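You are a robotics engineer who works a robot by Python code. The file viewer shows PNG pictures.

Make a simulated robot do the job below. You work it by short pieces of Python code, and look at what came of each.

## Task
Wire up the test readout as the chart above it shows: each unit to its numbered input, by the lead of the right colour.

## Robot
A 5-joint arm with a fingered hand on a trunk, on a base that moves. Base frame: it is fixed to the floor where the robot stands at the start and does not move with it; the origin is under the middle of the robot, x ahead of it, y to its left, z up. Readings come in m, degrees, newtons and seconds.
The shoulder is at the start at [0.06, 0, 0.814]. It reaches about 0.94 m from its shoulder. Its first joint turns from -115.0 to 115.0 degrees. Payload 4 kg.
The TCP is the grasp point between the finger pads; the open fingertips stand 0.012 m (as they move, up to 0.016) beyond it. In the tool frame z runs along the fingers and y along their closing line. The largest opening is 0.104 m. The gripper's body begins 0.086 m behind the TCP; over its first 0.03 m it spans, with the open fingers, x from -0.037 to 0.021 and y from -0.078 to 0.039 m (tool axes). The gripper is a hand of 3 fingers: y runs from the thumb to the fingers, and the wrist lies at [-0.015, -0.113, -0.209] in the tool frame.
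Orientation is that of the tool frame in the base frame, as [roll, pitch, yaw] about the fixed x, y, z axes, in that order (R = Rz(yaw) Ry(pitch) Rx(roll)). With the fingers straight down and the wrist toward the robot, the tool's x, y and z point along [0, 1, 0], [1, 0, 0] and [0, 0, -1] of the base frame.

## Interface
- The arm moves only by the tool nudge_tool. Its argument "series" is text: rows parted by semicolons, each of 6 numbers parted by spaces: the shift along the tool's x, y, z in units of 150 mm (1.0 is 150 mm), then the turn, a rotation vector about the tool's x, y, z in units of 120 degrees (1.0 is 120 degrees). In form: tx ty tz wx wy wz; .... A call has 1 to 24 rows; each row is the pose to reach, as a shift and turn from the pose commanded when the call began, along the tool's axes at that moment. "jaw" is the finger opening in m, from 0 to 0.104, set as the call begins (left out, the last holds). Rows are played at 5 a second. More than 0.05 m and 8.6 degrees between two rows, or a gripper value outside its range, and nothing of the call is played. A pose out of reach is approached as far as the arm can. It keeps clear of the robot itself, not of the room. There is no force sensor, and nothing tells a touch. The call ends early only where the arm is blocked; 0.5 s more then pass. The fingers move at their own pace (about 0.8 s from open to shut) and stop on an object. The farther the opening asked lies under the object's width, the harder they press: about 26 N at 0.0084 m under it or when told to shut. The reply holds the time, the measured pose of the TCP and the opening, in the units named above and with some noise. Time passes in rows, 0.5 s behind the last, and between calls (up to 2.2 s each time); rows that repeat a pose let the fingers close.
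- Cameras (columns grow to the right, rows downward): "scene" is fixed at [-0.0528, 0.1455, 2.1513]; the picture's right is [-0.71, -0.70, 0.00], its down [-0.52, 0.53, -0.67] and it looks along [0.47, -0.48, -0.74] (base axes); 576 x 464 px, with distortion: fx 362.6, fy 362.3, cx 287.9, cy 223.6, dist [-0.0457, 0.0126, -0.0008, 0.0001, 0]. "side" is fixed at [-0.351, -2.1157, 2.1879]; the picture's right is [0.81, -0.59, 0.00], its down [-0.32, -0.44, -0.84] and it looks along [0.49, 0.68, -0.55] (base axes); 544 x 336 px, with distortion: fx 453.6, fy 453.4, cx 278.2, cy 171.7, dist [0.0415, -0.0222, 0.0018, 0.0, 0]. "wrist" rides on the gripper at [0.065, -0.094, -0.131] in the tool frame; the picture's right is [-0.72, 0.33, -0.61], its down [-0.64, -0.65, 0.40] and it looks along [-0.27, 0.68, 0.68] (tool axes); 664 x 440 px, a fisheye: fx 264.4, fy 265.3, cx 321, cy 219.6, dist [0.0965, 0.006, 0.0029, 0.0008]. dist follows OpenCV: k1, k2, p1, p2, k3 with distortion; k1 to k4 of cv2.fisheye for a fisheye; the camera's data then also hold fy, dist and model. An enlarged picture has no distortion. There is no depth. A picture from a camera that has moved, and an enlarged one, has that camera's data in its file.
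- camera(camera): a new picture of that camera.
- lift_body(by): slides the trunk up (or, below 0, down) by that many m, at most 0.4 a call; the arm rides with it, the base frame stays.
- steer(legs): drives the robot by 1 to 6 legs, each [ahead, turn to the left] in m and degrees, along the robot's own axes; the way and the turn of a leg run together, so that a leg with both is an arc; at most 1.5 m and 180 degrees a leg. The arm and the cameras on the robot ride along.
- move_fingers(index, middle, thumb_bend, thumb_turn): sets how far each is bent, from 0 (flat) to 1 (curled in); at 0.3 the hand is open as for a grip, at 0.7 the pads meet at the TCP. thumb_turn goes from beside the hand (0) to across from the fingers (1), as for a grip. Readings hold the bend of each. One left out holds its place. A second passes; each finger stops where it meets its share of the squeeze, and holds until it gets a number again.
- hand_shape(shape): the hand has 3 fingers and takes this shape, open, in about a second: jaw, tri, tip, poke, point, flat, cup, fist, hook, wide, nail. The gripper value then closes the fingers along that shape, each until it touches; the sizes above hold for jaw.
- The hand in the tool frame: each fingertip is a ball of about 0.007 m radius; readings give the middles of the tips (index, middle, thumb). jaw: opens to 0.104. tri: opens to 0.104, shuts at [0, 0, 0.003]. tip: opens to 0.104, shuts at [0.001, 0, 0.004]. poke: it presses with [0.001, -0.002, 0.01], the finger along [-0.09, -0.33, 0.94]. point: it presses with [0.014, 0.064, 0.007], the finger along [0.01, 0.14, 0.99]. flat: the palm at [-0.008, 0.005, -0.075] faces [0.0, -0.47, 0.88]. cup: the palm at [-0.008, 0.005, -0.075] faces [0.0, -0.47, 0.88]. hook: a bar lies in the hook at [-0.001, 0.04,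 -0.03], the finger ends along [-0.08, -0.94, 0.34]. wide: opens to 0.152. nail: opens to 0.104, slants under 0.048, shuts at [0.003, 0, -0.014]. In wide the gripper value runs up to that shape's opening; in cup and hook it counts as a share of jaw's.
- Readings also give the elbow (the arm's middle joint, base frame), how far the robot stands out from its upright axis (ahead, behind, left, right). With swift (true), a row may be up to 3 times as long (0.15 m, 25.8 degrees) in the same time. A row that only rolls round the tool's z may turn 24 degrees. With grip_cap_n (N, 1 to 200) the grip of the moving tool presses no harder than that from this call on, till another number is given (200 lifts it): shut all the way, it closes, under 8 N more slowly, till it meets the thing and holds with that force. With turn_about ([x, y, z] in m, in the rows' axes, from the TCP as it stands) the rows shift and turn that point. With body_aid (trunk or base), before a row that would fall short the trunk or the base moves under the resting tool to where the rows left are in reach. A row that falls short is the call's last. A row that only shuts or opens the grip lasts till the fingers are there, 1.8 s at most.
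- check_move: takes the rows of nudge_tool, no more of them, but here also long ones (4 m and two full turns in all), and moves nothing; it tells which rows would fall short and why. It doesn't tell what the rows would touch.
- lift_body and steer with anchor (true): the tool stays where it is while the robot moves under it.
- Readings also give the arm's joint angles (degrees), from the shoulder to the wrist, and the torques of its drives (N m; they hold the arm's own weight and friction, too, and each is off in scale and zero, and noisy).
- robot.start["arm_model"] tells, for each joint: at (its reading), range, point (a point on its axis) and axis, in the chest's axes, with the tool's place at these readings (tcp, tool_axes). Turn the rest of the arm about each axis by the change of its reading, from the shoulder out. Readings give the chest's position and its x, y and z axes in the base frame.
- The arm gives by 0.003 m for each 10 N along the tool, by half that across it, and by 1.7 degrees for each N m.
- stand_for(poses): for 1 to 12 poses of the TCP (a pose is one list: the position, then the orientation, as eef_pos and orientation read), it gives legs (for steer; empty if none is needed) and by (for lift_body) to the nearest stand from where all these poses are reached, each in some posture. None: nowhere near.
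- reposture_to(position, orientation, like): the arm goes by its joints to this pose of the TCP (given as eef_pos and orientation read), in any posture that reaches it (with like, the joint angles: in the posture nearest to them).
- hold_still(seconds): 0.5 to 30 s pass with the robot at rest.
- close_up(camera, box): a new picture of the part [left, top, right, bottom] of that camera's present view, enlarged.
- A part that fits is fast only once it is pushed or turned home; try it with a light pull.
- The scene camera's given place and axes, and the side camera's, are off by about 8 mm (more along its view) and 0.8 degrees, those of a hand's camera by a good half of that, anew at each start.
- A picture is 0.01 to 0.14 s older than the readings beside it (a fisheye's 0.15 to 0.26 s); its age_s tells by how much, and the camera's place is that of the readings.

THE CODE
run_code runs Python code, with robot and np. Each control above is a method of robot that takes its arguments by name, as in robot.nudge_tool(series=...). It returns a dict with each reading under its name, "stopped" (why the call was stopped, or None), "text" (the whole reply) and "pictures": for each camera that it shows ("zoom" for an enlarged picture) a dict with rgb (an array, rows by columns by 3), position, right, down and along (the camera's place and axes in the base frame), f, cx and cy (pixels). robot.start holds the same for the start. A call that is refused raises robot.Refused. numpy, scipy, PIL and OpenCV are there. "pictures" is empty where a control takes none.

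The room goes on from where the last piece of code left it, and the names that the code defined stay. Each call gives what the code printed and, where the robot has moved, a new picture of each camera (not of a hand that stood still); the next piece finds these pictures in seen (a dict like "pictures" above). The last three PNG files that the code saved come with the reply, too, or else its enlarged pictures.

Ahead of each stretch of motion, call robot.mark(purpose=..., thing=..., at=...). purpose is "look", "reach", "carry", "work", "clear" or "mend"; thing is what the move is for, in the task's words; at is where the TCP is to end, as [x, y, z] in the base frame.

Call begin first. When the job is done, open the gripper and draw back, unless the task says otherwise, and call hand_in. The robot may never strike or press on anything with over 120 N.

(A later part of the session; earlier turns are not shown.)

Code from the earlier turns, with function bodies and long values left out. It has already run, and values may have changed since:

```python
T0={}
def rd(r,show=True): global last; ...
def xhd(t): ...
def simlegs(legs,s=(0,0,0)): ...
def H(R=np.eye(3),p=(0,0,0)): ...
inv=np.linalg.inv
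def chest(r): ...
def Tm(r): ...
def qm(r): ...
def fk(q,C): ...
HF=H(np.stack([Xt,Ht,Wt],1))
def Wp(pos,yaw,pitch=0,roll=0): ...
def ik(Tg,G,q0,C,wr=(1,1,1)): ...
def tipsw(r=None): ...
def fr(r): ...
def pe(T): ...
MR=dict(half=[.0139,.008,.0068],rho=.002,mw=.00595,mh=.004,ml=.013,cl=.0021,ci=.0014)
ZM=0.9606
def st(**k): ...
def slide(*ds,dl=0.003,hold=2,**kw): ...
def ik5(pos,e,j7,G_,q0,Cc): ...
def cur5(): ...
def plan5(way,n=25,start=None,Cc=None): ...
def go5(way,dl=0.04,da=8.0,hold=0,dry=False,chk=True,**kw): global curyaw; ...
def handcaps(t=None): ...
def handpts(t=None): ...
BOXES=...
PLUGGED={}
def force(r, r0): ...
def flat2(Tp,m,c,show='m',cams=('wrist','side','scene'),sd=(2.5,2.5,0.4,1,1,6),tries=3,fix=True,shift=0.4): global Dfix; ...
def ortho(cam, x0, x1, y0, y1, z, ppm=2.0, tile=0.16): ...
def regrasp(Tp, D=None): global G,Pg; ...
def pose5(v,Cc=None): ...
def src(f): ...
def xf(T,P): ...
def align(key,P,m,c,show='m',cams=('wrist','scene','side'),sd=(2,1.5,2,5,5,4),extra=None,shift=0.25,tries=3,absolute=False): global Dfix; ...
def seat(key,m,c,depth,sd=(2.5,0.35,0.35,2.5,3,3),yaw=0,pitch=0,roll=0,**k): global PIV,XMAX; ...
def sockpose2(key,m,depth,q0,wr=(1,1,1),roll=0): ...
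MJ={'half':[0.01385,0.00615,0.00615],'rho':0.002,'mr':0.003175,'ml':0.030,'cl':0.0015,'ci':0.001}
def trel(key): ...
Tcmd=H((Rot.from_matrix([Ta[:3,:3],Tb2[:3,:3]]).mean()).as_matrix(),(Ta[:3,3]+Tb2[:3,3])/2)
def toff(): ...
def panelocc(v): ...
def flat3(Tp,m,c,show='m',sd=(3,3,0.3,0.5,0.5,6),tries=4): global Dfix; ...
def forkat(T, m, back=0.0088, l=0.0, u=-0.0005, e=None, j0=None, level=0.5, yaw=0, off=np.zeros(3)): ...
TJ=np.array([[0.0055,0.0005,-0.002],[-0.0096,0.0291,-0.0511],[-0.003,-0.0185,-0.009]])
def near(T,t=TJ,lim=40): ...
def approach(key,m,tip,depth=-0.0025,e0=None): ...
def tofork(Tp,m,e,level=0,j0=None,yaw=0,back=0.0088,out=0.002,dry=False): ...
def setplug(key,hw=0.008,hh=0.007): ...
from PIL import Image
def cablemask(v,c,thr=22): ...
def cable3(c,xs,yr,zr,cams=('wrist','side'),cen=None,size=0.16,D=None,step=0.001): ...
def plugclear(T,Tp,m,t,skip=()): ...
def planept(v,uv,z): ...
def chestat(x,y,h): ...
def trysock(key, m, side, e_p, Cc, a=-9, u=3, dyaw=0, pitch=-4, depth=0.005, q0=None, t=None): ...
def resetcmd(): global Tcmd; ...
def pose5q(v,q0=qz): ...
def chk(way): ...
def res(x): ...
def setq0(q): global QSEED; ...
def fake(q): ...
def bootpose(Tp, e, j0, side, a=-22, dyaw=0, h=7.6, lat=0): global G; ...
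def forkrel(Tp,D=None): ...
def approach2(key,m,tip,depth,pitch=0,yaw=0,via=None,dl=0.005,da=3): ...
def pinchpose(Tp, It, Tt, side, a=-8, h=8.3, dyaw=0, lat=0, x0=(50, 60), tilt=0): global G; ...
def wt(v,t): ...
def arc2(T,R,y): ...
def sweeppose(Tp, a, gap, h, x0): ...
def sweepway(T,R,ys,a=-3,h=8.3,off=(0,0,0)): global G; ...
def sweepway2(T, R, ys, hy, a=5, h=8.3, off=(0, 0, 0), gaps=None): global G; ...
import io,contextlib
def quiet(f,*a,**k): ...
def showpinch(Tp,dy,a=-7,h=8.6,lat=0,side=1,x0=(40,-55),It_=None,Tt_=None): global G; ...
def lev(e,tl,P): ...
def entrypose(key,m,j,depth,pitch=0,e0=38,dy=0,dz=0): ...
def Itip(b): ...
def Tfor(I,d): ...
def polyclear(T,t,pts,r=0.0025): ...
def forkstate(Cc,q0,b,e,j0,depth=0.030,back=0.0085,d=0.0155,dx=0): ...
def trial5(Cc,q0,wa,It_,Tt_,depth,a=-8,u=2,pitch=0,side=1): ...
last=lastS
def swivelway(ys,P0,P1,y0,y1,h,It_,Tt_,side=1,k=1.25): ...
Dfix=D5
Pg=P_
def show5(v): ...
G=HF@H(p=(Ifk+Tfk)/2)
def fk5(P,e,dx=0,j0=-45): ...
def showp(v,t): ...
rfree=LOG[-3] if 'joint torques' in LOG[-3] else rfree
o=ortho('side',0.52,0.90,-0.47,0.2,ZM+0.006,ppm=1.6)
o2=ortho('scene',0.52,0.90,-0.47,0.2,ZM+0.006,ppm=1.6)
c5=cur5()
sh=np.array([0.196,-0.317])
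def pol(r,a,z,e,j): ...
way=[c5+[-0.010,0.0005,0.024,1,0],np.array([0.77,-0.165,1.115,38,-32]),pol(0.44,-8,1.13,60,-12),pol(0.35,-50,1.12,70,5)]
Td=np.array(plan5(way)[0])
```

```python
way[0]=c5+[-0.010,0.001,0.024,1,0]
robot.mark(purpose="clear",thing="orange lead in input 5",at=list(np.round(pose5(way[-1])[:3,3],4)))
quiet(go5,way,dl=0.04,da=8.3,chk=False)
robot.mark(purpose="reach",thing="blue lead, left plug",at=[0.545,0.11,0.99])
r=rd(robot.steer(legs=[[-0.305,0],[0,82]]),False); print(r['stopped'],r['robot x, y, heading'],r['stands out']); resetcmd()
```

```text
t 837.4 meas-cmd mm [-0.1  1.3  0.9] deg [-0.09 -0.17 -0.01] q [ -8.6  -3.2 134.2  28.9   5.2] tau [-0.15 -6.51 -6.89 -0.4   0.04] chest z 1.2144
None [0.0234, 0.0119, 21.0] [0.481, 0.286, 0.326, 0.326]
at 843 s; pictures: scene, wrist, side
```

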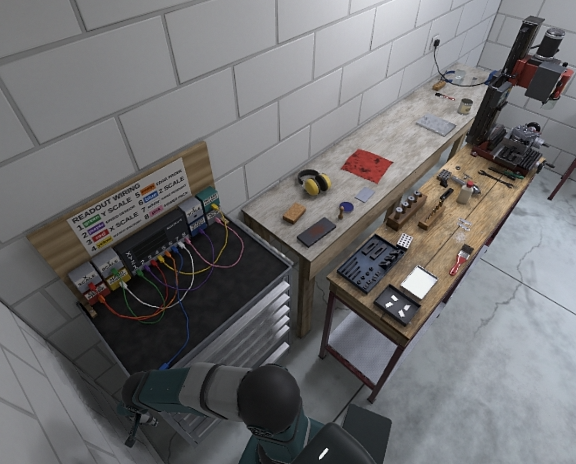

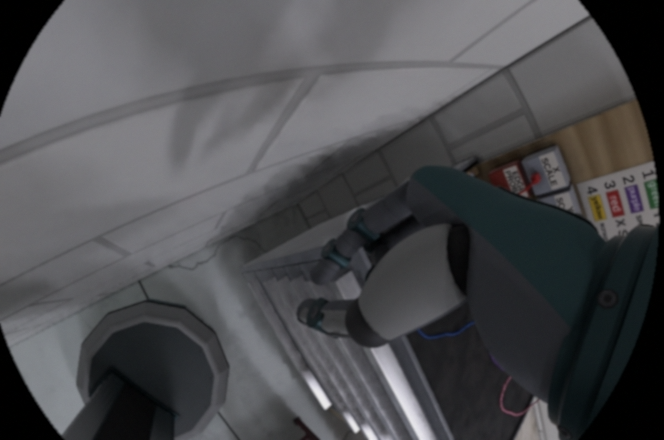

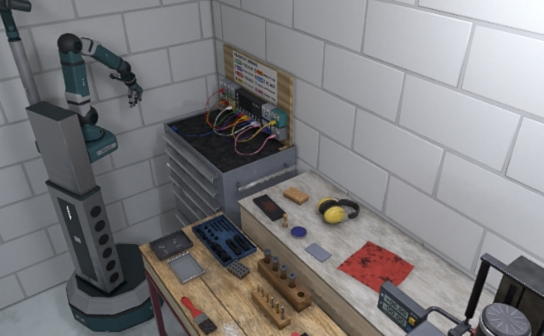

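```python
Dfix=np.eye(4)
TbL=flat2(Wp([0.5435,0.113,ZM+0.0068],95),MR,'b',cams=('side','scene'),fix=False,show='m2',sd=(4,4,0.4,1,1,6))
o=ortho('scene',0.50,0.62,0.02,0.22,ZM+0.016,ppm=4.0); o2=ortho('side',0.50,0.62,0.02,0.22,ZM+0.016,ppm=4.0); Image.fromarray(np.hstack([o,o2])).save('o.png')
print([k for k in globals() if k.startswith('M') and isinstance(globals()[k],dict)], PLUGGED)
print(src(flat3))
```

```text
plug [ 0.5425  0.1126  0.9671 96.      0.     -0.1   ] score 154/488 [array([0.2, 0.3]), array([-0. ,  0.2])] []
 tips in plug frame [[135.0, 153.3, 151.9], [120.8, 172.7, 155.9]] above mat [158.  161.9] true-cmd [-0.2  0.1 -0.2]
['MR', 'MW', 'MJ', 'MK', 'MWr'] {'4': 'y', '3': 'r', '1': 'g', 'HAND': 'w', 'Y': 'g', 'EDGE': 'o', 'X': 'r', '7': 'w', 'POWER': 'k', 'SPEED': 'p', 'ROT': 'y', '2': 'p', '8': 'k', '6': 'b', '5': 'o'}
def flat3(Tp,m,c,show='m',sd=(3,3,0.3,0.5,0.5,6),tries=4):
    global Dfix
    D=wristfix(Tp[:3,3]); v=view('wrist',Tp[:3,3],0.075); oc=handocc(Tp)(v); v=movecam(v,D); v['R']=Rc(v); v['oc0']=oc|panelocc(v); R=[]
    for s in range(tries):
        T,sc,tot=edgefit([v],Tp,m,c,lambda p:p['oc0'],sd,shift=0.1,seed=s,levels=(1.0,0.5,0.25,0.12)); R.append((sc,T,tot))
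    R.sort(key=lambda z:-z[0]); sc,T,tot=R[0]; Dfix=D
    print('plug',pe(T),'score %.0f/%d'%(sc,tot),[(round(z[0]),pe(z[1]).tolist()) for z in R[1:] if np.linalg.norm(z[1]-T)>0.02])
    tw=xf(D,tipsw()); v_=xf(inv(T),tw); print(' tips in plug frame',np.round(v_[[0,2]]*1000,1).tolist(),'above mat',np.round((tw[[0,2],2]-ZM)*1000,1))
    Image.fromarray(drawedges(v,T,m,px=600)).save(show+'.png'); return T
at 843 s; pictures: m2.png, o.png
```

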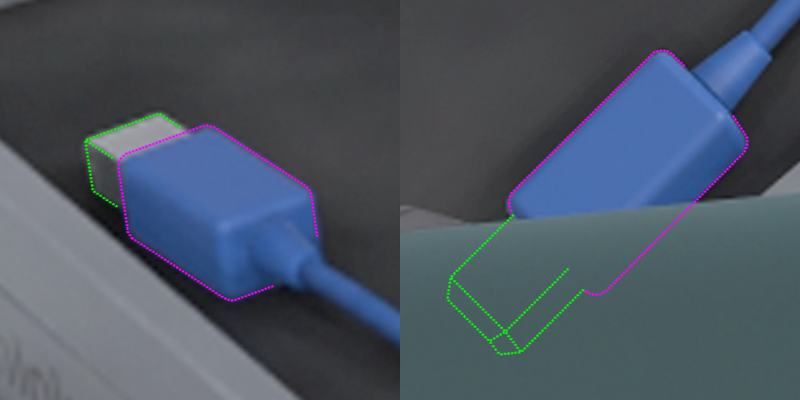

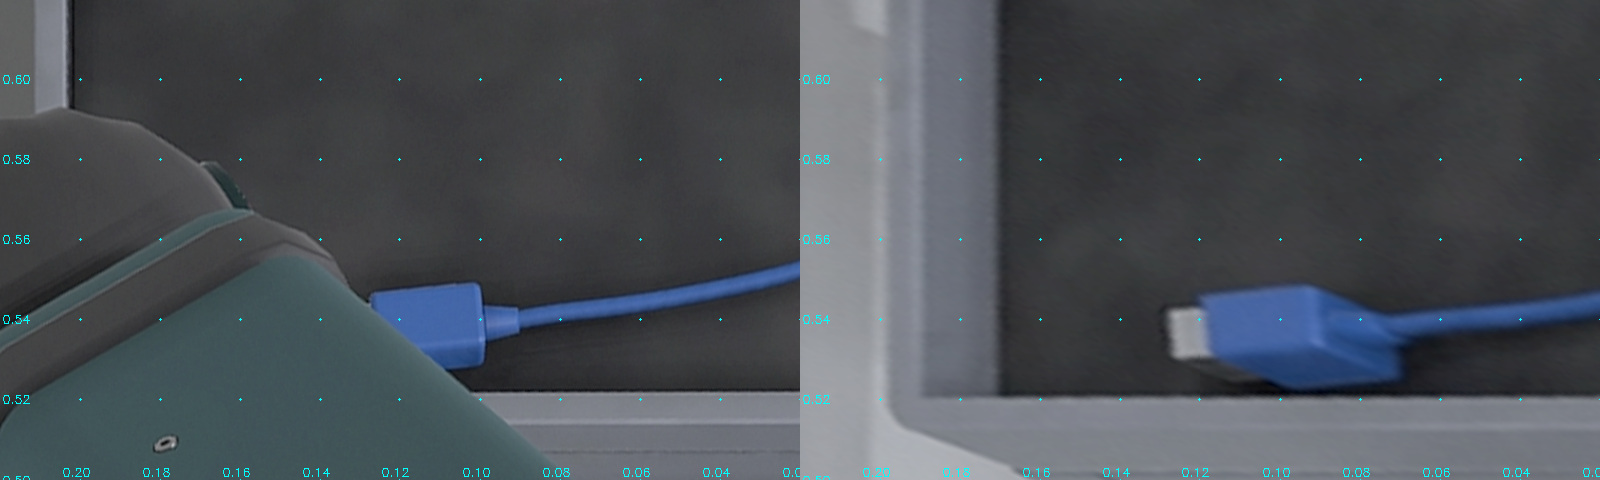

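```python
r=rd(robot.steer(legs=[[0.149,-27]]),False); print(r['stopped'],r['robot x, y, heading'],r['stands out']); resetcmd()
BOXES['rimF']=([0.50,-0.468,0.5],[0.524,0.22,ZM+0.0125]); BOXES['rimL']=([0.50,0.200,0.5],[1.0,0.22,ZM+0.0125])
TbL=Wp(TbL[:3,3],pe(TbL)[3]); print(cur5(),qm(last))
It=np.array([0.0055,0.0003,-0.0025]); Tt=np.array([-0.001,-0.022,-0.0112])
TS=np.array([[0.0055,-0.001,-0.0056],TJ[1],[-0.0003,-0.0335,-0.021]]); L_=np.linalg.norm(TS[0]-TS[2])*1000
def thumbpose(P,yaw,x0,side=-1,tilt=0):
    # open pinch, level, square to yaw, thumb tip centre at P
    return pinchpose(Wp(P,yaw),TS[0],TS[2],side,a=0,h=(P[2]-ZM)*1000+L_/2*np.sin(np.radians(tilt)),lat=side*L_/2,x0=x0,tilt=tilt)
for P in ([0.5295,0.1055,ZM+0.0175],[0.535,0.1055,ZM+0.0145],[0.546,0.1055,ZM+0.009]):
    G_,v=thumbpose(np.array(P),92,(65,10)); Gs=G; G=G_; T_=pose5(v); q,_=ik5(v[:3],v[3],v[4],G_,qm(last),chest(last)); G=Gs
    print(np.round(v,4),np.round(q),np.round(xf(T_@HF,TS[[0,2]]),4).tolist(),near(T_,TS,15),plugclear(T_,TbL,MR,TS))
# swivel end states and the entry at Z
for e_yaw in [50,44,40,37,34]:
    Tq=Wp([0.645,0.095,ZM+0.0068],e_yaw); G_,v=pinchpose(Tq,It,Tt,-1,a=0,h=8.5,x0=(50,70)); Gs=G; G=G_; T_=pose5(v); q,_=ik5(v[:3],v[3],v[4],G_,qm(last),chest(last)); G=Gs
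    Pn=H(p=[0.0075,0,-0.001]); Gt=G_@Pn@H(p=[0.0269,0,0]); tl=np.array([It,TJ[1],Tt])
    q6,er,an=ik(Wp(T0['Z']+[0.005,0,0],0),Gt,np.array([22,45,75,10,90.]),chest(last),(1,1,1)); T6=fk(q6,chest(last))
    print(e_yaw,np.round(v,3),np.round(q),near(T_,tl,14),'| Z: e %.0f'%(q6[1]+q6[2]+q6[3]-90),np.round(q6),pe(T6@G_@Pn)[3:],near(H(p=[0.008,0,0])@T6,tl,25))
```

```text
None [0.171, 0.0321, -5.6] [0.481, 0.286, 0.326, 0.326]
[ 0.5771  0.0612  1.1207 69.9428  5.3012] [ -8.6  -3.2 134.3  28.8   5.2]
[ 0.5477  0.1061  0.9781 64.7576 17.9912] [-15.  18. 146.  -9.  18.] [[0.5659, 0.1068, 0.9781], [0.5295, 0.1055, 0.9781]] {'mat': (9.5, 'thumbtip'), 'rimF': (-0.6, 'thumbtip')} {'thumbtip': -0.1, 'idxtip': 8.8}
[ 0.5532  0.1061  0.9751 64.7652 17.8469] [-15.  19. 145.  -9.  18.] [[0.5714, 0.1068, 0.9751], [0.535, 0.1055, 0.9751]] {'mat': (6.5, 'thumbtip'), 'rimF': (3.2, 'thumbtip')} {'thumbtip': -6.1}
[ 0.5642  0.1061  0.9696 64.7794 17.5704] [-14.  21. 143.  -9.  18.] [[0.5824, 0.1068, 0.9696], [0.546, 0.1055, 0.9696]] {'mat': (1.0, 'thumbtip'), 'rimF': (13.4, 'thumbtip')} {'thumbtip': -10.0, 'thumb2': 9.3}
50 [ 0.645  0.095  0.969 61.104 63.43 ] [ -9.  26. 138. -13.  63.] {'mat': (0.5, 'thumbtip')} | Z: e 62 [26. 45. 71. 36. 77.] [ 3.4 -3.5  5.3] {'panel': (12.9, 'idxtip'), 'plugROT': (17.4, 'idx1'), 'bootROT': (19.3, 'idx1')}
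44 [ 0.645  0.095  0.969 57.381 70.363] [ -9.  27. 141. -21.  70.] {'mat': (0.5, 'thumbtip')} | Z: e 58 [26. 43. 77. 29. 78.] [ 2.7 -2.3  3.5] {'panel': (13.1, 'idxtip'), 'plugROT': (19.4, 'idx1'), 'bootROT': (21.1, 'idx1')}
40 [ 0.645  0.095  0.969 53.934 75.244] [ -9.  28. 143. -28.  75.] {'mat': (0.5, 'thumbtip')} | Z: e 54 [26. 41. 81. 22. 80.] [ 1.9 -1.3  2.1] {'panel': (13.2, 'thumbtip'), 'plugROT': (20.9, 'idx1'), 'bootROT': (22.7, 'idx1')}
37 [ 0.645  0.095  0.969 50.561 79.112] [ -9.  30. 145. -35.  79.] {'mat': (0.5, 'thumbtip')} | Z: e 51 [26. 40. 84. 16. 81.] [ 1.  -0.6  1. ] {'panel': (13.0, 'thumbtip'), 'plugROT': (22.4, 'idx1'), 'bootROT': (24.3, 'idx1')}
34 [ 0.645  0.095  0.969 46.157 83.252] [ -9.  33. 147. -44.  83.] {'mat': (-1.9, 'mid1')} | Z: e 46 [25. 39. 89.  9. 83.] [-0.3  0.2 -0.3] {'panel': (12.7, 'thumbtip'), 'plugROT': (24.4, 'idx1')}
at 845 s; pictures: scene, wrist, side
```

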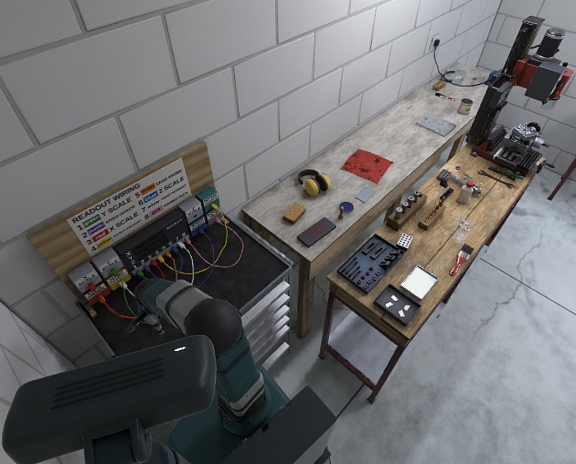

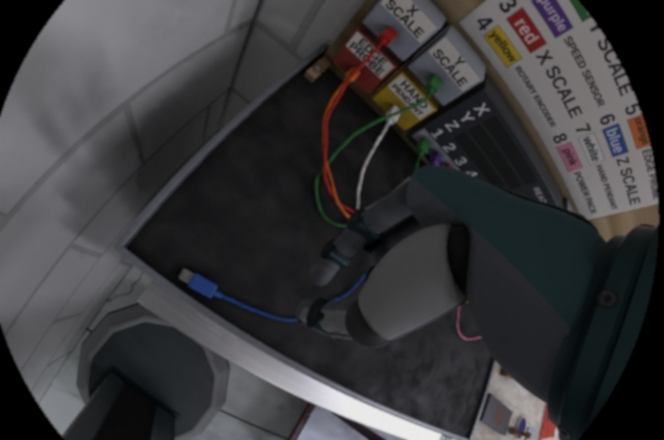

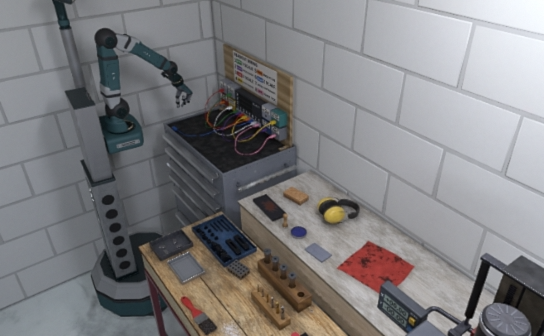

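```python
G_,v0=thumbpose(np.array([0.5305,0.1065,ZM+0.0175]),92,(65,18)); G=G_
hv=v0+[0,0,0.014,0,0]; c5=cur5()
way=[(c5+hv)/2+[0,0.008,0.005,0,0],hv]; chk(way)
robot.mark(purpose="reach",thing="blue lead, left plug",at=list(np.round(pose5(v0)[:3,3],4)))
st(index=0.755,thumb_bend=0.45)
quiet(go5,way,dl=0.025,da=6,chk=False,grip_cap_n=14)
Tb=flat2(TbL,MR,'b'); print(np.round(xf(Dfix,tipsw()),4).tolist())
```

```text
[-15.  15. 146.  -6.  18.] True every row is in reach
fingertips at the last pose, as now bent (base frame): [[0.57, 0.11, 0.988], [0.573, 0.086, 1.043], [0.546, 0.107, 0.989]]
845.8 [0.75, 1.0, 0.5, 1.0] 0.0225 [[5.2, -1.8, -5.7], [-9.6, 29.1, -51.1], [-0.1, -34.8, -22.1]] None
    [-0.36 -6.98 -6.7  -0.38  0.06]
t 847.7 meas-cmd mm [-1.1 -0.2  0.5] deg [-0.15 -0.14  0.18] q [-14.6  14.4 146.1  -5.9  17.7] tau [-0.61 -9.58 -4.19 -0.46  0.08] chest z 1.2145
no panel features seen
plug [ 0.5441  0.1129  0.9668 95.3     1.1    -0.1   ] score 238/453 [array([-0.9,  0.6])] []
 tips in plug frame [[-7.9, -20.3, 25.3], [-5.3, 16.8, 26.1]] above mat [31.7 32.4] true-cmd [-1.1 -0.3  0.4]
[[0.565, 0.1073, 0.9923], [0.5717, 0.0846, 1.044], [0.5278, 0.1066, 0.993]]
at 848 s; pictures: scene, wrist, side, m.png
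```

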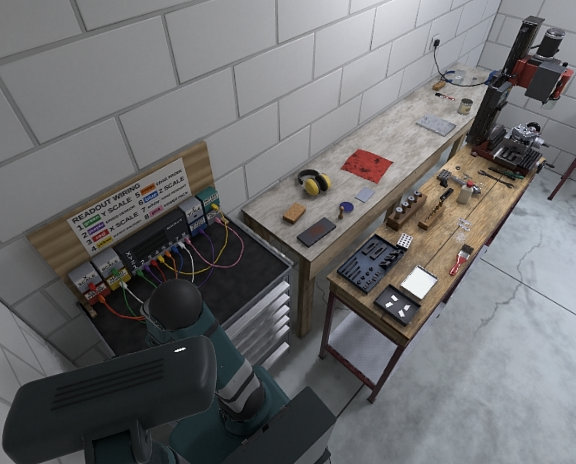

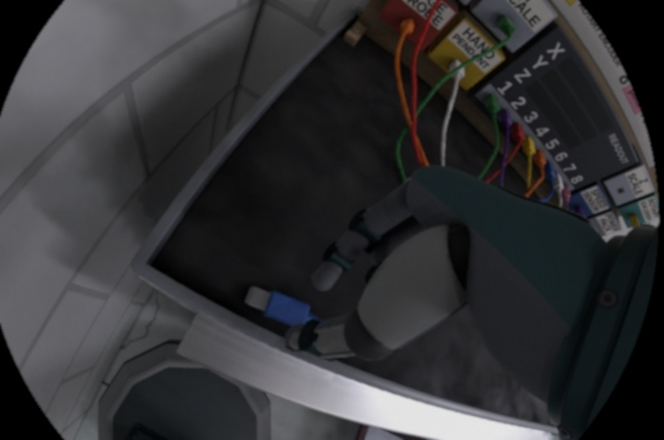

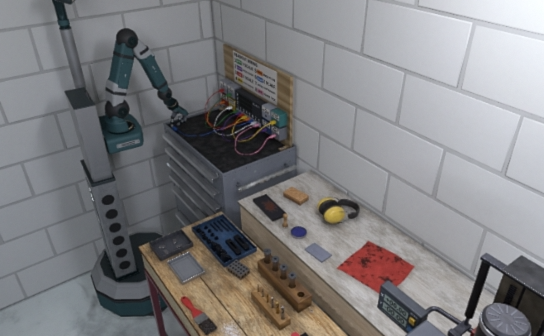

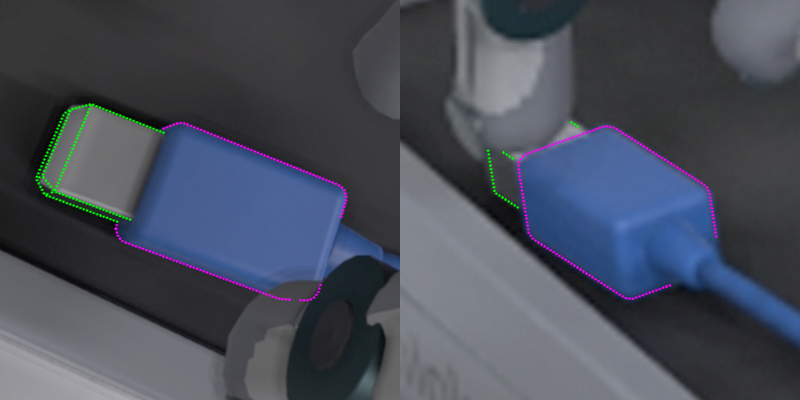

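```python
rfree=last
slide([0.0018,0.0003,-0.0132],[0.004,0,-0.0032],[0.006,0,-0.005],[0.007,-0.0003,-0.002],dl=0.004,hold=0); print('F',force(last,rfree))
Tb1=flat2(H(p=[0.016,0,0])@Tb,MR,'b',sd=(4,3,0.4,1,1,10),tries=5)
```

```text
t 850.2 meas-cmd mm [0.2 0.8 0.5] deg [-0.25 -0.13  0.18] q [-14.3  21.1 142.3  -8.7  17.5] tau [ -0.34 -11.5   -3.54  -0.58   0.06] chest z 1.2145
F [ 0.9  1.1 -4.3]
no panel features seen
plug [ 0.5645  0.1164  0.9666 91.1     1.4    -0.1   ] score 206/367 [array([-0.3,  0.4])] []
 tips in plug frame [[-8.6, -20.4, 2.1], [-8.6, 16.8, 2.8]] above mat [8.3 9. ] true-cmd [0.2 0.7 0.4]
at 850 s; pictures: scene, wrist, side, m.png
```

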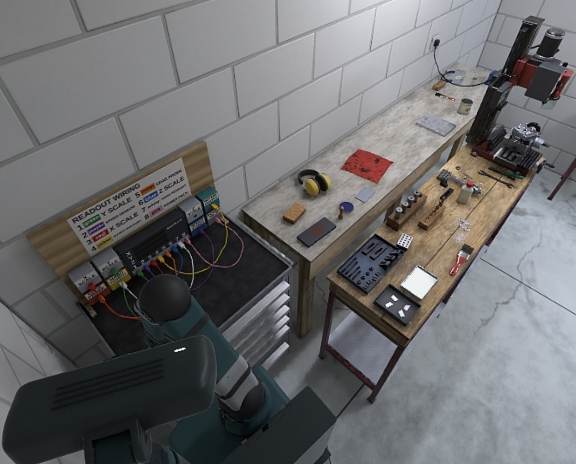

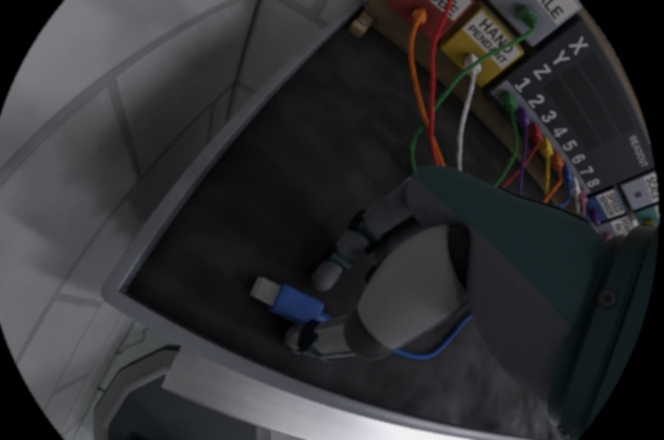

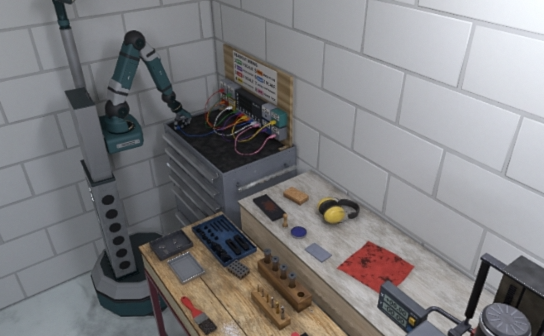

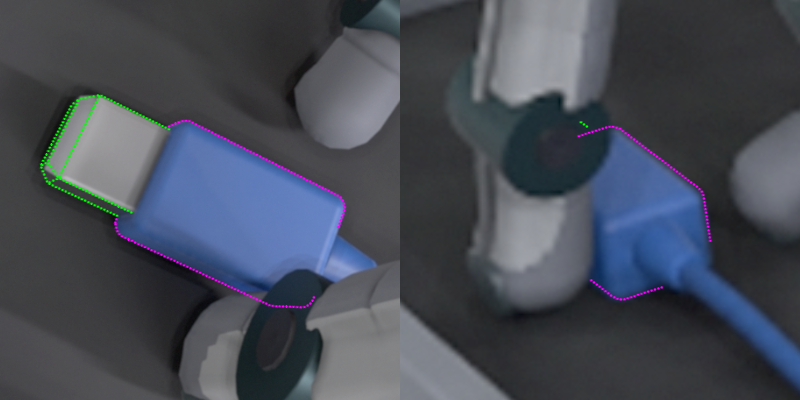

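```python
Tb=Wp(Tb1[:3,3],pe(Tb1)[3])
G_,v=showpinch(Tb,-2,a=-6.0,lat=-6.5,h=8.3,side=-1,x0=(65,18)); G=G_
quiet(go5,[v],dl=0.004,da=2.5,chk=False,grip_cap_n=12)
print(np.round(xf(inv(Tb),xf(Dfix,tipsw()))[[0,2]]*1000,1).tolist())
st(index=0.755,thumb_bend=0.655)
Tb1=flat2(H(p=[0.005,0,0])@Tb,MR,'b',sd=(3,3,0.8,3,3,8),tries=4)
```

```text
[ 0.5711  0.1106  0.9689 69.1754 26.4055] closed [[-6.4, -18.9, 8.3], [-5.6, 5.9, 8.3]] open [[-6.2, -15.8, 10.6], [-1.0, 20.8, 14.6]] {'mat': (3.6, 'idxtip'), 'rimF': (11.8, 'thumbtip')}
t 851.4 meas-cmd mm [0.4 1.7 1. ] deg [-0.05 -0.17  0.06] q [-14.2  20.5 140.9  -2.4  26.4] tau [ -0.5  -11.29  -3.91  -0.35   0.09] chest z 1.2145
[[-4.5, -16.2, 5.6], [0.7, 20.4, 9.4]]
852.5 [0.74, 1.0, 0.66, 1.0] 0.0113 [[5.7, 1.0, -3.2], [-9.6, 29.1, -51.1], [-2.9, -23.0, -12.1]] None
    [ -0.04 -10.12  -3.95  -0.51   0.02]
no panel features seen
plug [ 0.5707  0.1146  0.9665 94.1     2.6     1.    ] score 152/281 [array([-0.3,  0.4])] []
 tips in plug frame [[-4.3, -12.3, 5.2], [-3.4, 14.7, 3.9]] above mat [11.1 10.3] true-cmd [-0.7  1.1  1.9]
at 853 s; pictures: scene, wrist, side, m.png
```

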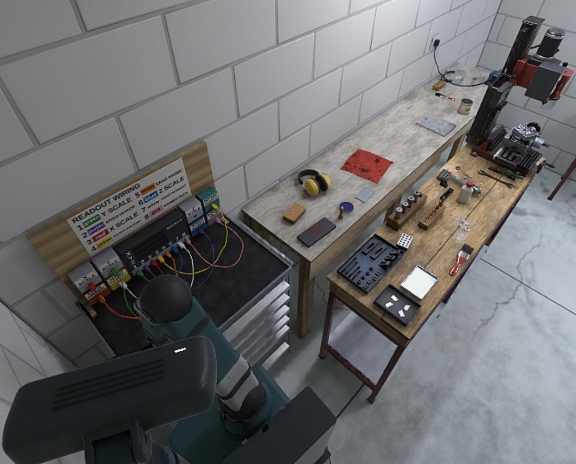

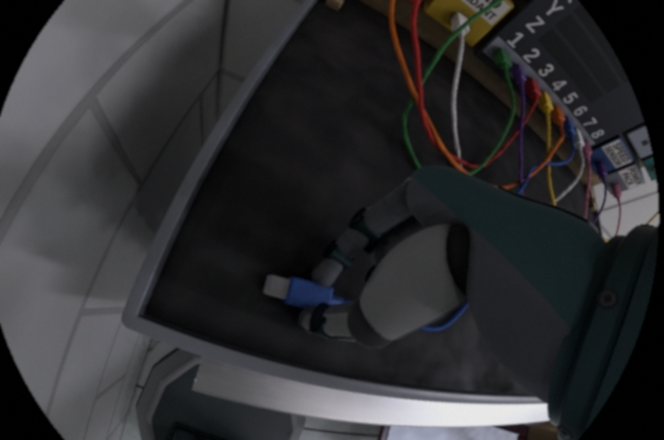

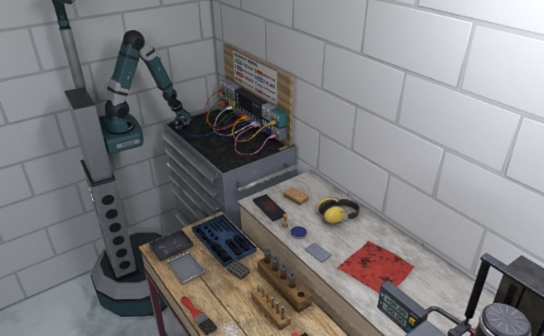

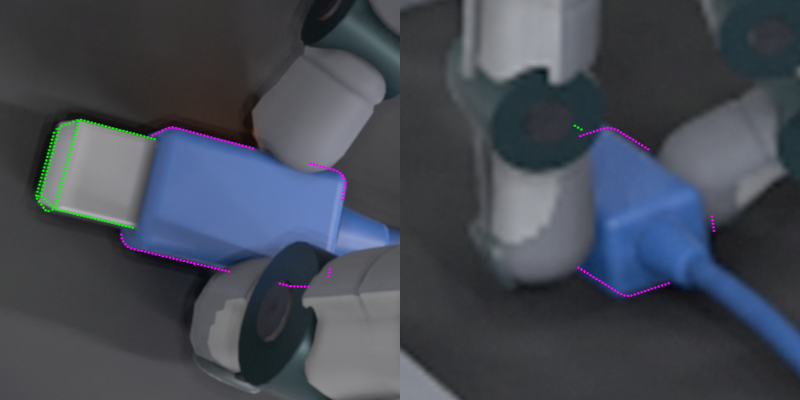

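```python
Tb=Tb1; I4=np.array([0.0056,0.0007,-0.003]); T4_=np.array([-0.002,-0.0228,-0.012]); G=HF@H(p=(I4+T4_)/2); c5=cur5(); print(c5)
P0=c5[:3].copy(); P1=np.array([0.652,0.088,P0[2]])
way=swivelway([82,68,55,46,40,37],P0,P1,93,37,7.6,I4,T4_,side=-1,k=1.15); print(np.round(way,3))
Td,Q,ok,we=plan5(way); print(ok,np.round(Q.max(0)),near(np.array(Td),xhd(last['fingertips']),15))
for v in way[-3:]:
    P_,R_,N_=handpts(); W=xf(pose5(v)@HF,P_); hs={}
    for w,r,n in zip(W,R_,N_): hs[n]=min(hs.get(n,9),w[2]-r-ZM)
    print({k:round(float(x)*1000) for k,x in hs.items() if x<0.03}, np.round(xf(pose5(v)@HF,np.array(handcaps()['mid1'][:1]+handcaps()['idx1'][:1])),3).tolist())
```

```text
[ 0.5706  0.1102  0.9694 69.1866 26.4025]
[[ 0.589  0.105  0.968 69.282 33.677]
 [ 0.612  0.099  0.968 67.497 46.432]
 [ 0.634  0.093  0.968 64.219 59.005]
 [ 0.649  0.089  0.968 60.285 68.283]
 [ 0.652  0.088  0.968 56.013 75.231]
 [ 0.652  0.088  0.968 53.039 78.981]]
True [ -8.  29. 143.  -2.  79.] {'mat': (-0.9, 'thumbtip')}
{'thumbtip': -1, 'thumb2': 19, 'idxtip': 1, 'idx2': 2, 'idx1': 11, 'midtip': 24, 'mid2': 6, 'mid1': 5} [[0.655, 0.04, 0.974], [0.67, 0.043, 0.98]]
{'thumbtip': -1, 'thumb2': 18, 'idxtip': 1, 'idx2': 1, 'idx1': 9, 'midtip': 21, 'mid2': 3, 'mid1': 2} [[0.652, 0.038, 0.971], [0.667, 0.04, 0.978]]
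{'thumbtip': -1, 'thumb2': 17, 'idxtip': 1, 'idx2': 1, 'idx1': 8, 'midtip': 19, 'mid2': 1, 'mid1': 0} [[0.65, 0.038, 0.969], [0.664, 0.039, 0.977]]
at 853 s; pictures: none, as the robot has not moved
```

```python
way=swivelway([82,68,55,46,39],P0,P1,93,39,7.9,I4,T4_,side=-1,k=1.1)
robot.mark(purpose="carry",thing="blue lead, left plug to the Z SCALE",at=[0.86,-0.306,1.113])
quiet(go5,way,dl=0.009,da=5,chk=False,grip_cap_n=5); fr(last)
Pc=(Tm(last)@G)[:3,3]; Tq=Wp(Pc,42,-4)@H(p=[0.006,0,-0.002])
Tb1=flat2(Tq,MR,'b',sd=(2.5,2.5,1.5,5,8,8),tries=5); print('w',np.round((inv(Tb1)@Dfix@Tm(last)@HF)[:3,2],3))
o=ortho('side',0.52,0.90,-0.47,0.2,ZM+0.006,ppm=1.6); Image.fromarray(o).save('o.png')
```

```text
t 855.7 meas-cmd mm [-1.3  0.7 -0.3] deg [-0.08 -0.33  0.14] q [ -7.9  28.2 142.  -25.4  76.2] tau [  0.   -11.14  -2.44  -0.54  -0.04] chest z 1.2145
855.7 [0.74, 1.0, 0.58, 1.0] 0.0121 [[5.7, 1.0, -3.2], [-9.6, 29.1, -51.1], [-1.2, -24.2, -13.4]] None
no panel features seen
plug [ 0.657   0.0928  0.965  41.     -1.      0.6   ] score 238/455 [array([ 0., -0.]), array([0.4, 1. ])] []
 tips in plug frame [[-8.1, -12.3, 3.7], [-6.4, 15.8, 4.4]] above mat [7.9 8.8] true-cmd [-1.4  0.7 -0.4]
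w [ 0.435 -0.369 -0.821]
at 856 s; pictures: scene, wrist, side, m.png, o.png
```

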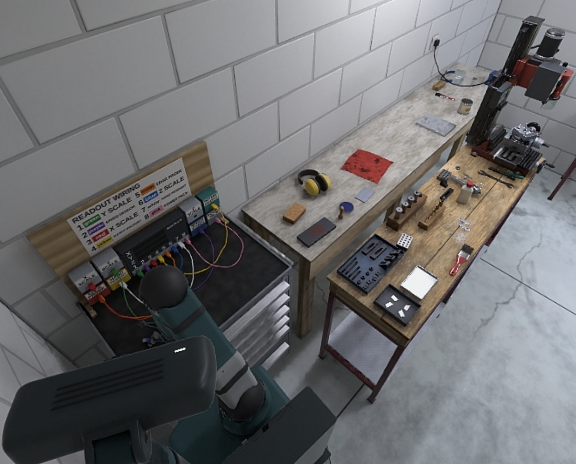

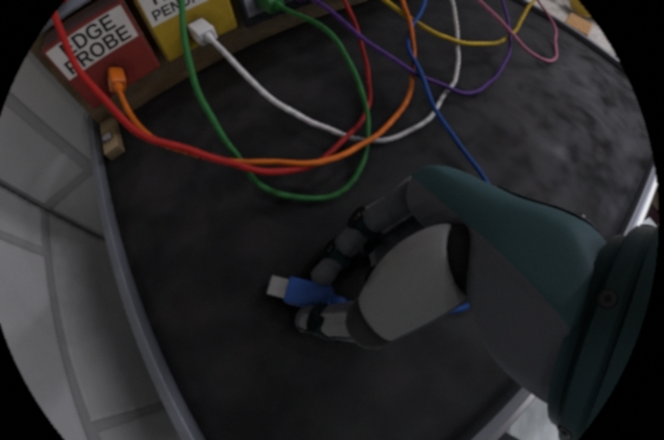

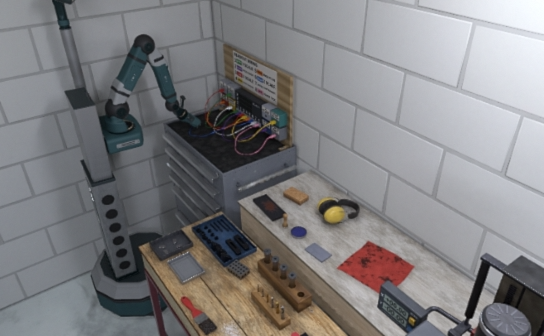

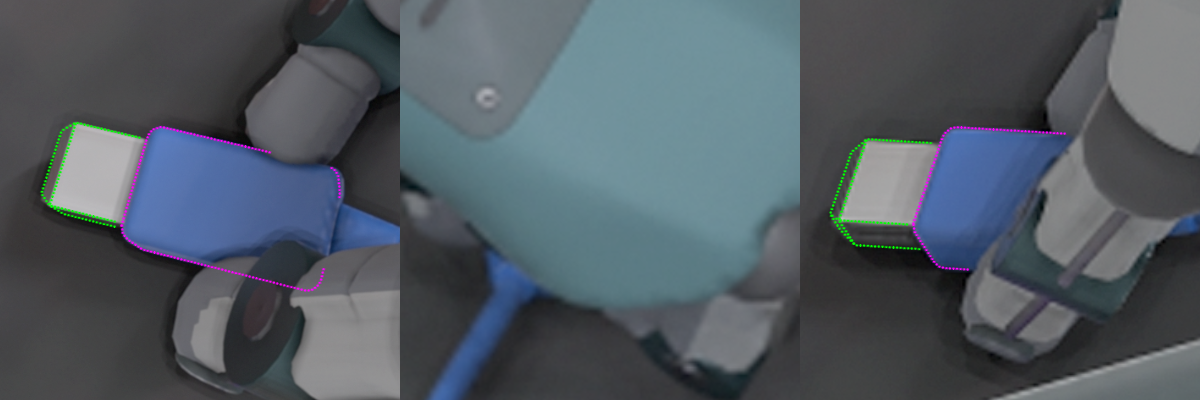

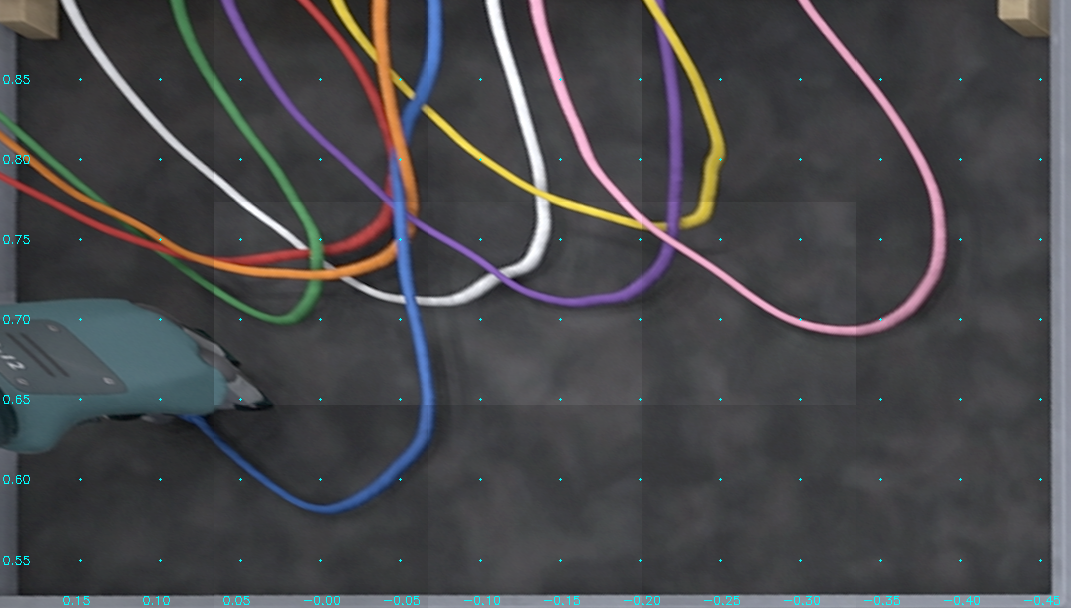

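```python
slide([0,0,0.0004],hold=0,grip_cap_n=17); st(index=0.757,thumb_bend=0.657)
Tb=flat2(Tb1,MR,'b',sd=(2,2,1.5,4,5,5),tries=3,cams=('wrist','scene')); regrasp(Tb,Dfix)
b=io.StringIO()
with contextlib.redirect_stdout(b): vZ,TZ=sockpose2('Z',MR,-0.012,[26,41,81,22,80],wr=(1.5,2,0.8))
print(b.getvalue()[:160]); c5=cur5(); tl=xhd(last['fingertips'])
way=[c5+[0,-0.004,0.03,0.5,0],np.r_[0.665,0.02,1.09,57,78],np.r_[0.70,-0.14,1.135,57,80],np.r_[0.785,-0.28,1.125,vZ[3],vZ[4]],vZ+[-0.014,0.002,0.002,0,0],vZ]
chk(way); print(near(np.array(plan5(way)[0][25:]),tl,25))
```

```text
t 856.1 meas-cmd mm [-1.4  0.6 -0.8] deg [-0.08 -0.33  0.14] q [ -7.9  28.2 142.  -25.4  76.2] tau [  0.14 -11.33  -2.42  -0.29  -0.03] chest z 1.2145
857.0 [0.74, 1.0, 0.68, 1.0] 0.0108 [[6.3, -0.5, -4.0], [-9.6, 29.1, -51.1], [-2.1, -23.8, -11.6]] None
    [ -0.46 -10.85  -2.53  -0.19  -0.05]
no panel features seen
plug [ 0.6571  0.0931  0.9646 43.1     0.      0.    ] score 235/439 [array([0.4, 0.7])] []
 tips in plug frame [[-8.2, -10.6, 5.1], [-6.5, 15.2, 3.3]] above mat [9.  7.3] true-cmd [-1.7  0.7 -0.4]
w in plug frame [ 0.437 -0.377 -0.817] pinch a,u [-7.4  4.2]
[ 0.8465 -0.3095  1.1138 55.2856 79.6786] q [26.5 39.1 83.3 22.9 79.7] plug [ 0.8539 -0.3086  1.1097  5.9    -0.8     1.8   ] {'panel': (38.2, 'thumbtip'), 'plu
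[26. 39. 83. 23. 80.] True every row is in reach
fingertips at the last pose, as now bent (base frame): [[0.846, -0.318, 1.115], [0.799, -0.327, 1.148], [0.845, -0.293, 1.115]]
{}
at 857 s; pictures: scene, wrist, side, m.png
```

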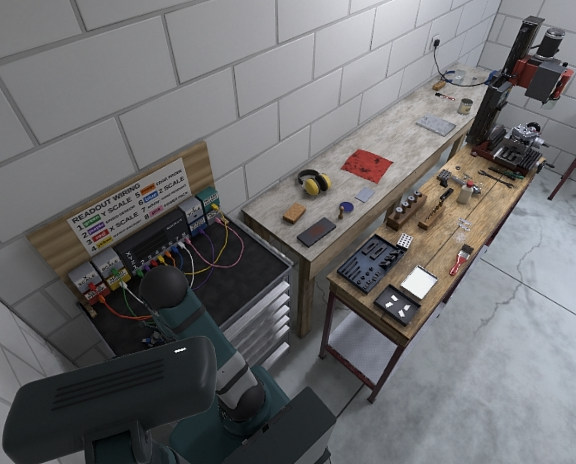

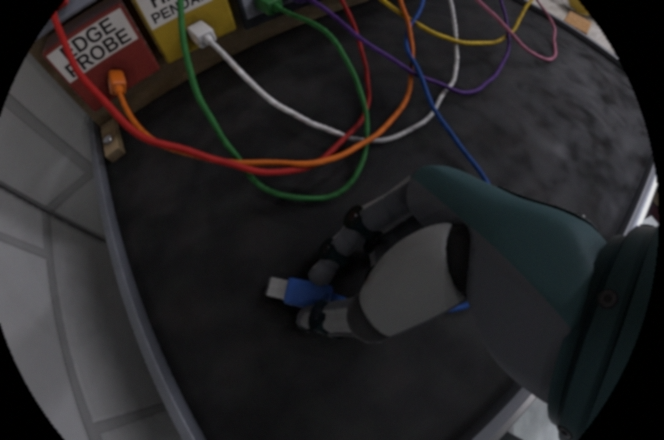

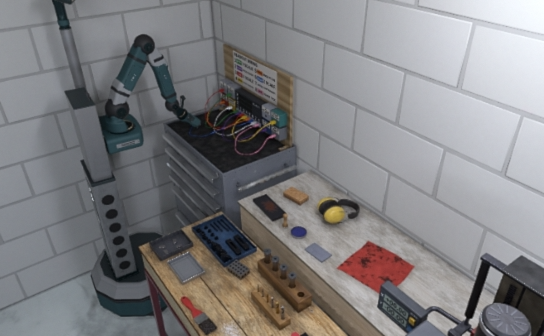

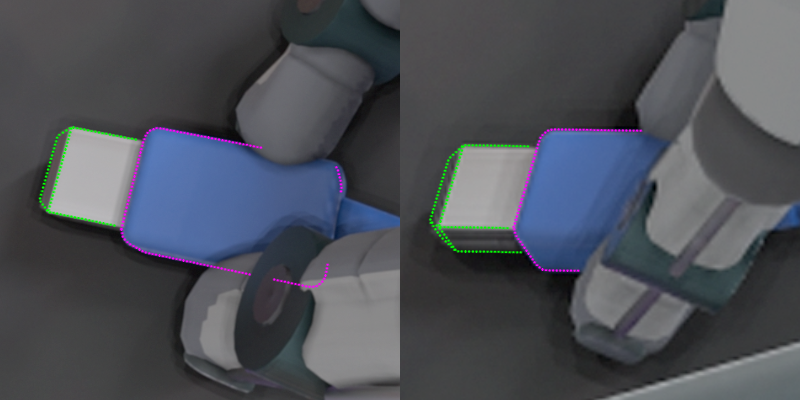

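```python
way=way[:-2]+[vZ+[-0.006,0.002,0.0005,0,0]]
quiet(go5,way,dl=0.025,da=5,chk=False,hold=1); fr(last)
T,tip,Pn=align('Z',Pg,MR,'b',sd=(2.5,2,2.5,6,8,6),tries=4)
o=ortho('side',0.52,0.90,-0.47,0.2,ZM+0.006,ppm=1.6); Image.fromarray(o).save('o.png')
```

```text
t 862.2 meas-cmd mm [-0.4  1.7  0.4] deg [-0.11  0.02  0.08] q [26.6 37.9 85.2 22.2 79.8] tau [ -0.12 -19.76  -7.22  -0.78   0.05] chest z 1.2145
862.2 [0.74, 1.0, 0.68, 1.0] 0.0109 [[6.3, -1.9, -3.2], [-9.6, 29.1, -51.1], [-5.0, -23.4, -10.3]] None
wristfix [-0.66 -2.2   1.3  -0.09  0.17 -0.02] Z(0.0,-0.5) Z1(-0.2,0.1) Z0(0.2,0.1) SPEED1(0.0,-0.0) d8(0.1,0.5) d7(-0.0,-0.1)
tip-socket mm [-21.4   7.3   3.4] ypr [12.4 -5.7 -5. ] score 169/351 in G [ 0.006   0.003  -0.0053  6.7    -4.9    -6.6   ] others []
at 862 s; pictures: scene, wrist, side, m.png, o.png
```

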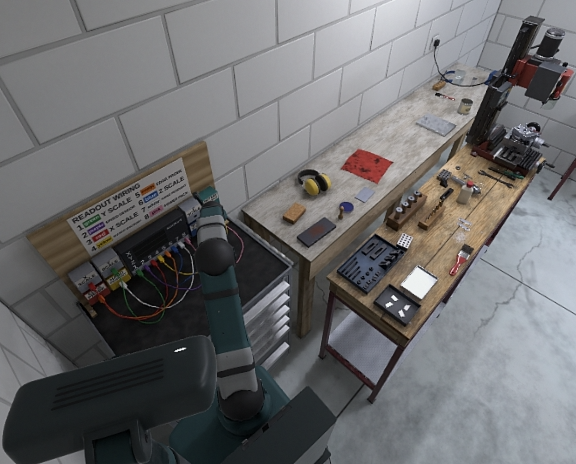

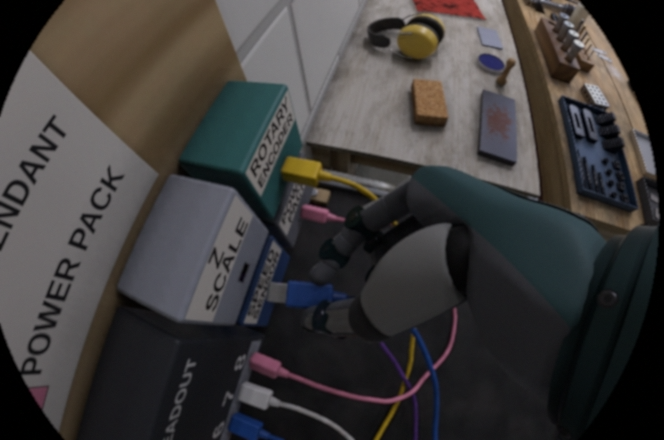

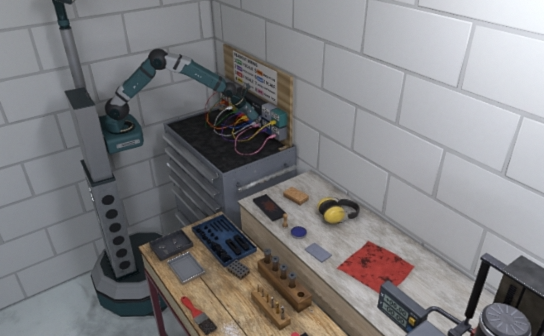

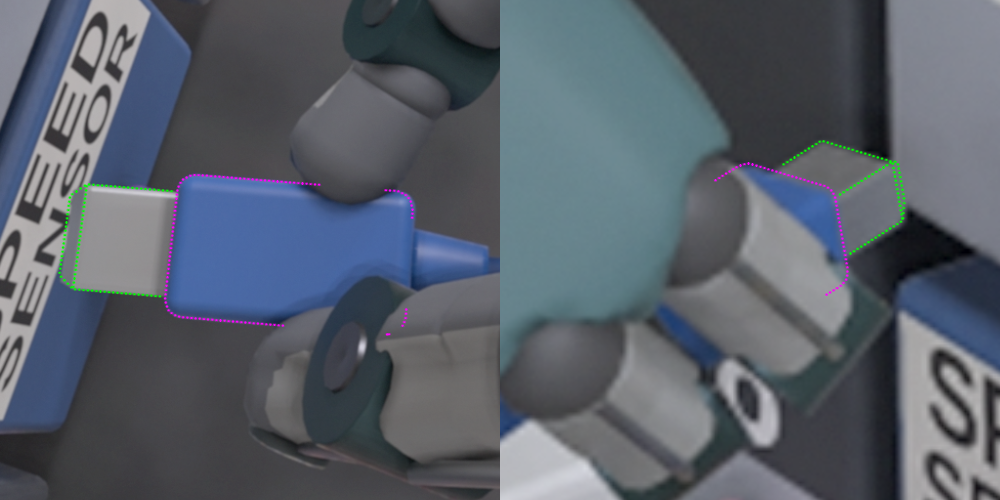

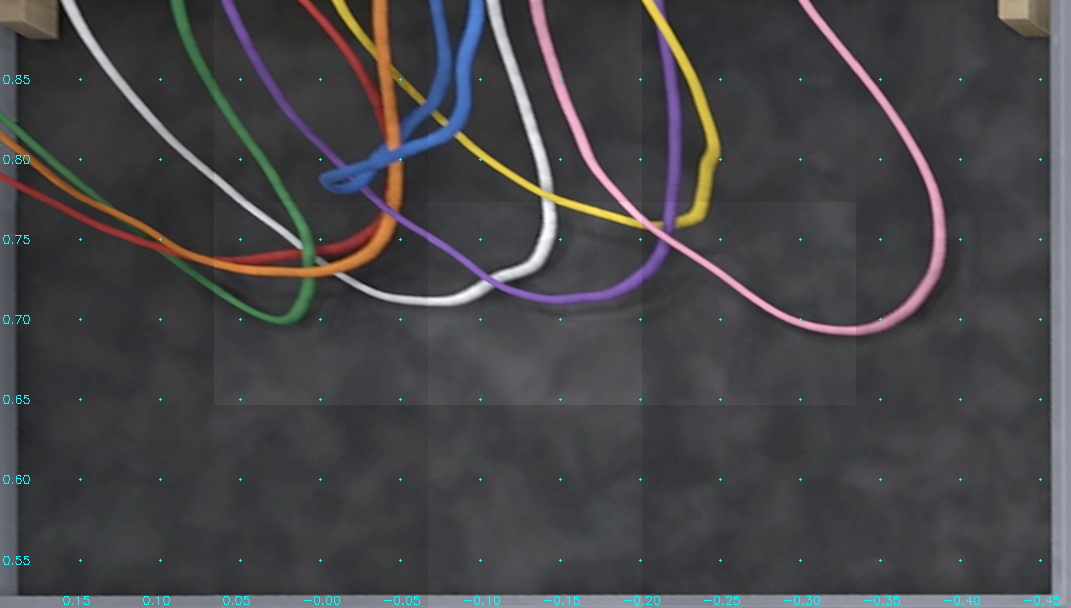

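```python
Pg=Pn
T,tip,Pg=align('Z',Pg,MR,'b',sd=(2,2,2,4,5,5),tries=4); tl=xhd(last['fingertips'])
print(np.round(xf(inv(G@Pg),np.array(last['fingertips']))*1000,1).tolist(),'w',np.round((inv(G@Pg)@HF)[:3,2],3))
for pitch in [0,-3]:
  for j in [80,84,88,92,96]:
    v,T_=entrypose('Z',MR,j,0.003,pitch,e0=58); print(j,'e %.1f'%v[3],pe(T_@G@Pg)[3:],near(H(p=[0.010,0,0])@T_,tl,25))
```

```text
wristfix [-0.66 -2.2   1.3  -0.09  0.17 -0.02] Z(0.0,-0.5) Z1(-0.2,0.1) Z0(0.2,0.1) SPEED1(0.0,-0.0) d8(0.1,0.5) d7(-0.0,-0.1)
tip-socket mm [-21.4   7.4   3.4] ypr [12.5 -6.  -5.1] score 174/353 in G [ 0.006   0.003  -0.0055  6.8    -5.2    -6.7   ] others []
[[-6.8, -12.6, 4.7], [-51.6, -14.6, 43.3], [-5.2, 12.7, 4.0]] w [ 0.314 -0.325 -0.892]
80 e 64.1 [12.3  0.   1.4] {'panel': (9.6, 'idxtip'), 'plugROT': (12.6, 'idx1'), 'bootROT': (16.6, 'idx1')}
84 e 65.6 [ 8.8 -0.   3.6] {'panel': (10.7, 'idxtip'), 'plugROT': (16.0, 'idx1'), 'bootROT': (18.2, 'idx1')}
88 e 66.9 [ 5.3 -0.   5.7] {'panel': (11.5, 'thumbtip'), 'plugROT': (19.9, 'idx1'), 'bootROT': (20.7, 'idx1')}
92 e 68.0 [1.8 0.  7.6] {'panel': (10.8, 'thumbtip'), 'plugROT': (24.1, 'idx1'), 'bootROT': (24.0, 'idx1')}
96 e 68.9 [-1.7 -0.   9.3] {'panel': (10.1, 'thumbtip')}
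80 e 60.0 [12.3 -3.  -1.5] {'panel': (9.8, 'idxtip'), 'plugROT': (13.1, 'idx1'), 'bootROT': (16.8, 'idx1')}
84 e 61.7 [ 8.9 -3.   1.1] {'panel': (10.8, 'idxtip'), 'plugROT': (16.4, 'idx1'), 'bootROT': (18.2, 'idx1')}
88 e 63.2 [ 5.4 -3.   3.5] {'panel': (11.7, 'thumbtip'), 'plugROT': (20.3, 'idx1'), 'bootROT': (20.7, 'idx1')}
92 e 64.4 [ 1.9 -3.   5.6] {'panel': (11.1, 'thumbtip'), 'plugROT': (24.5, 'idx1'), 'bootROT': (24.1, 'idx1')}
96 e 65.5 [-1.6 -3.   7.6] {'panel': (10.4, 'thumbtip')}
at 862 s; pictures: m.png
```

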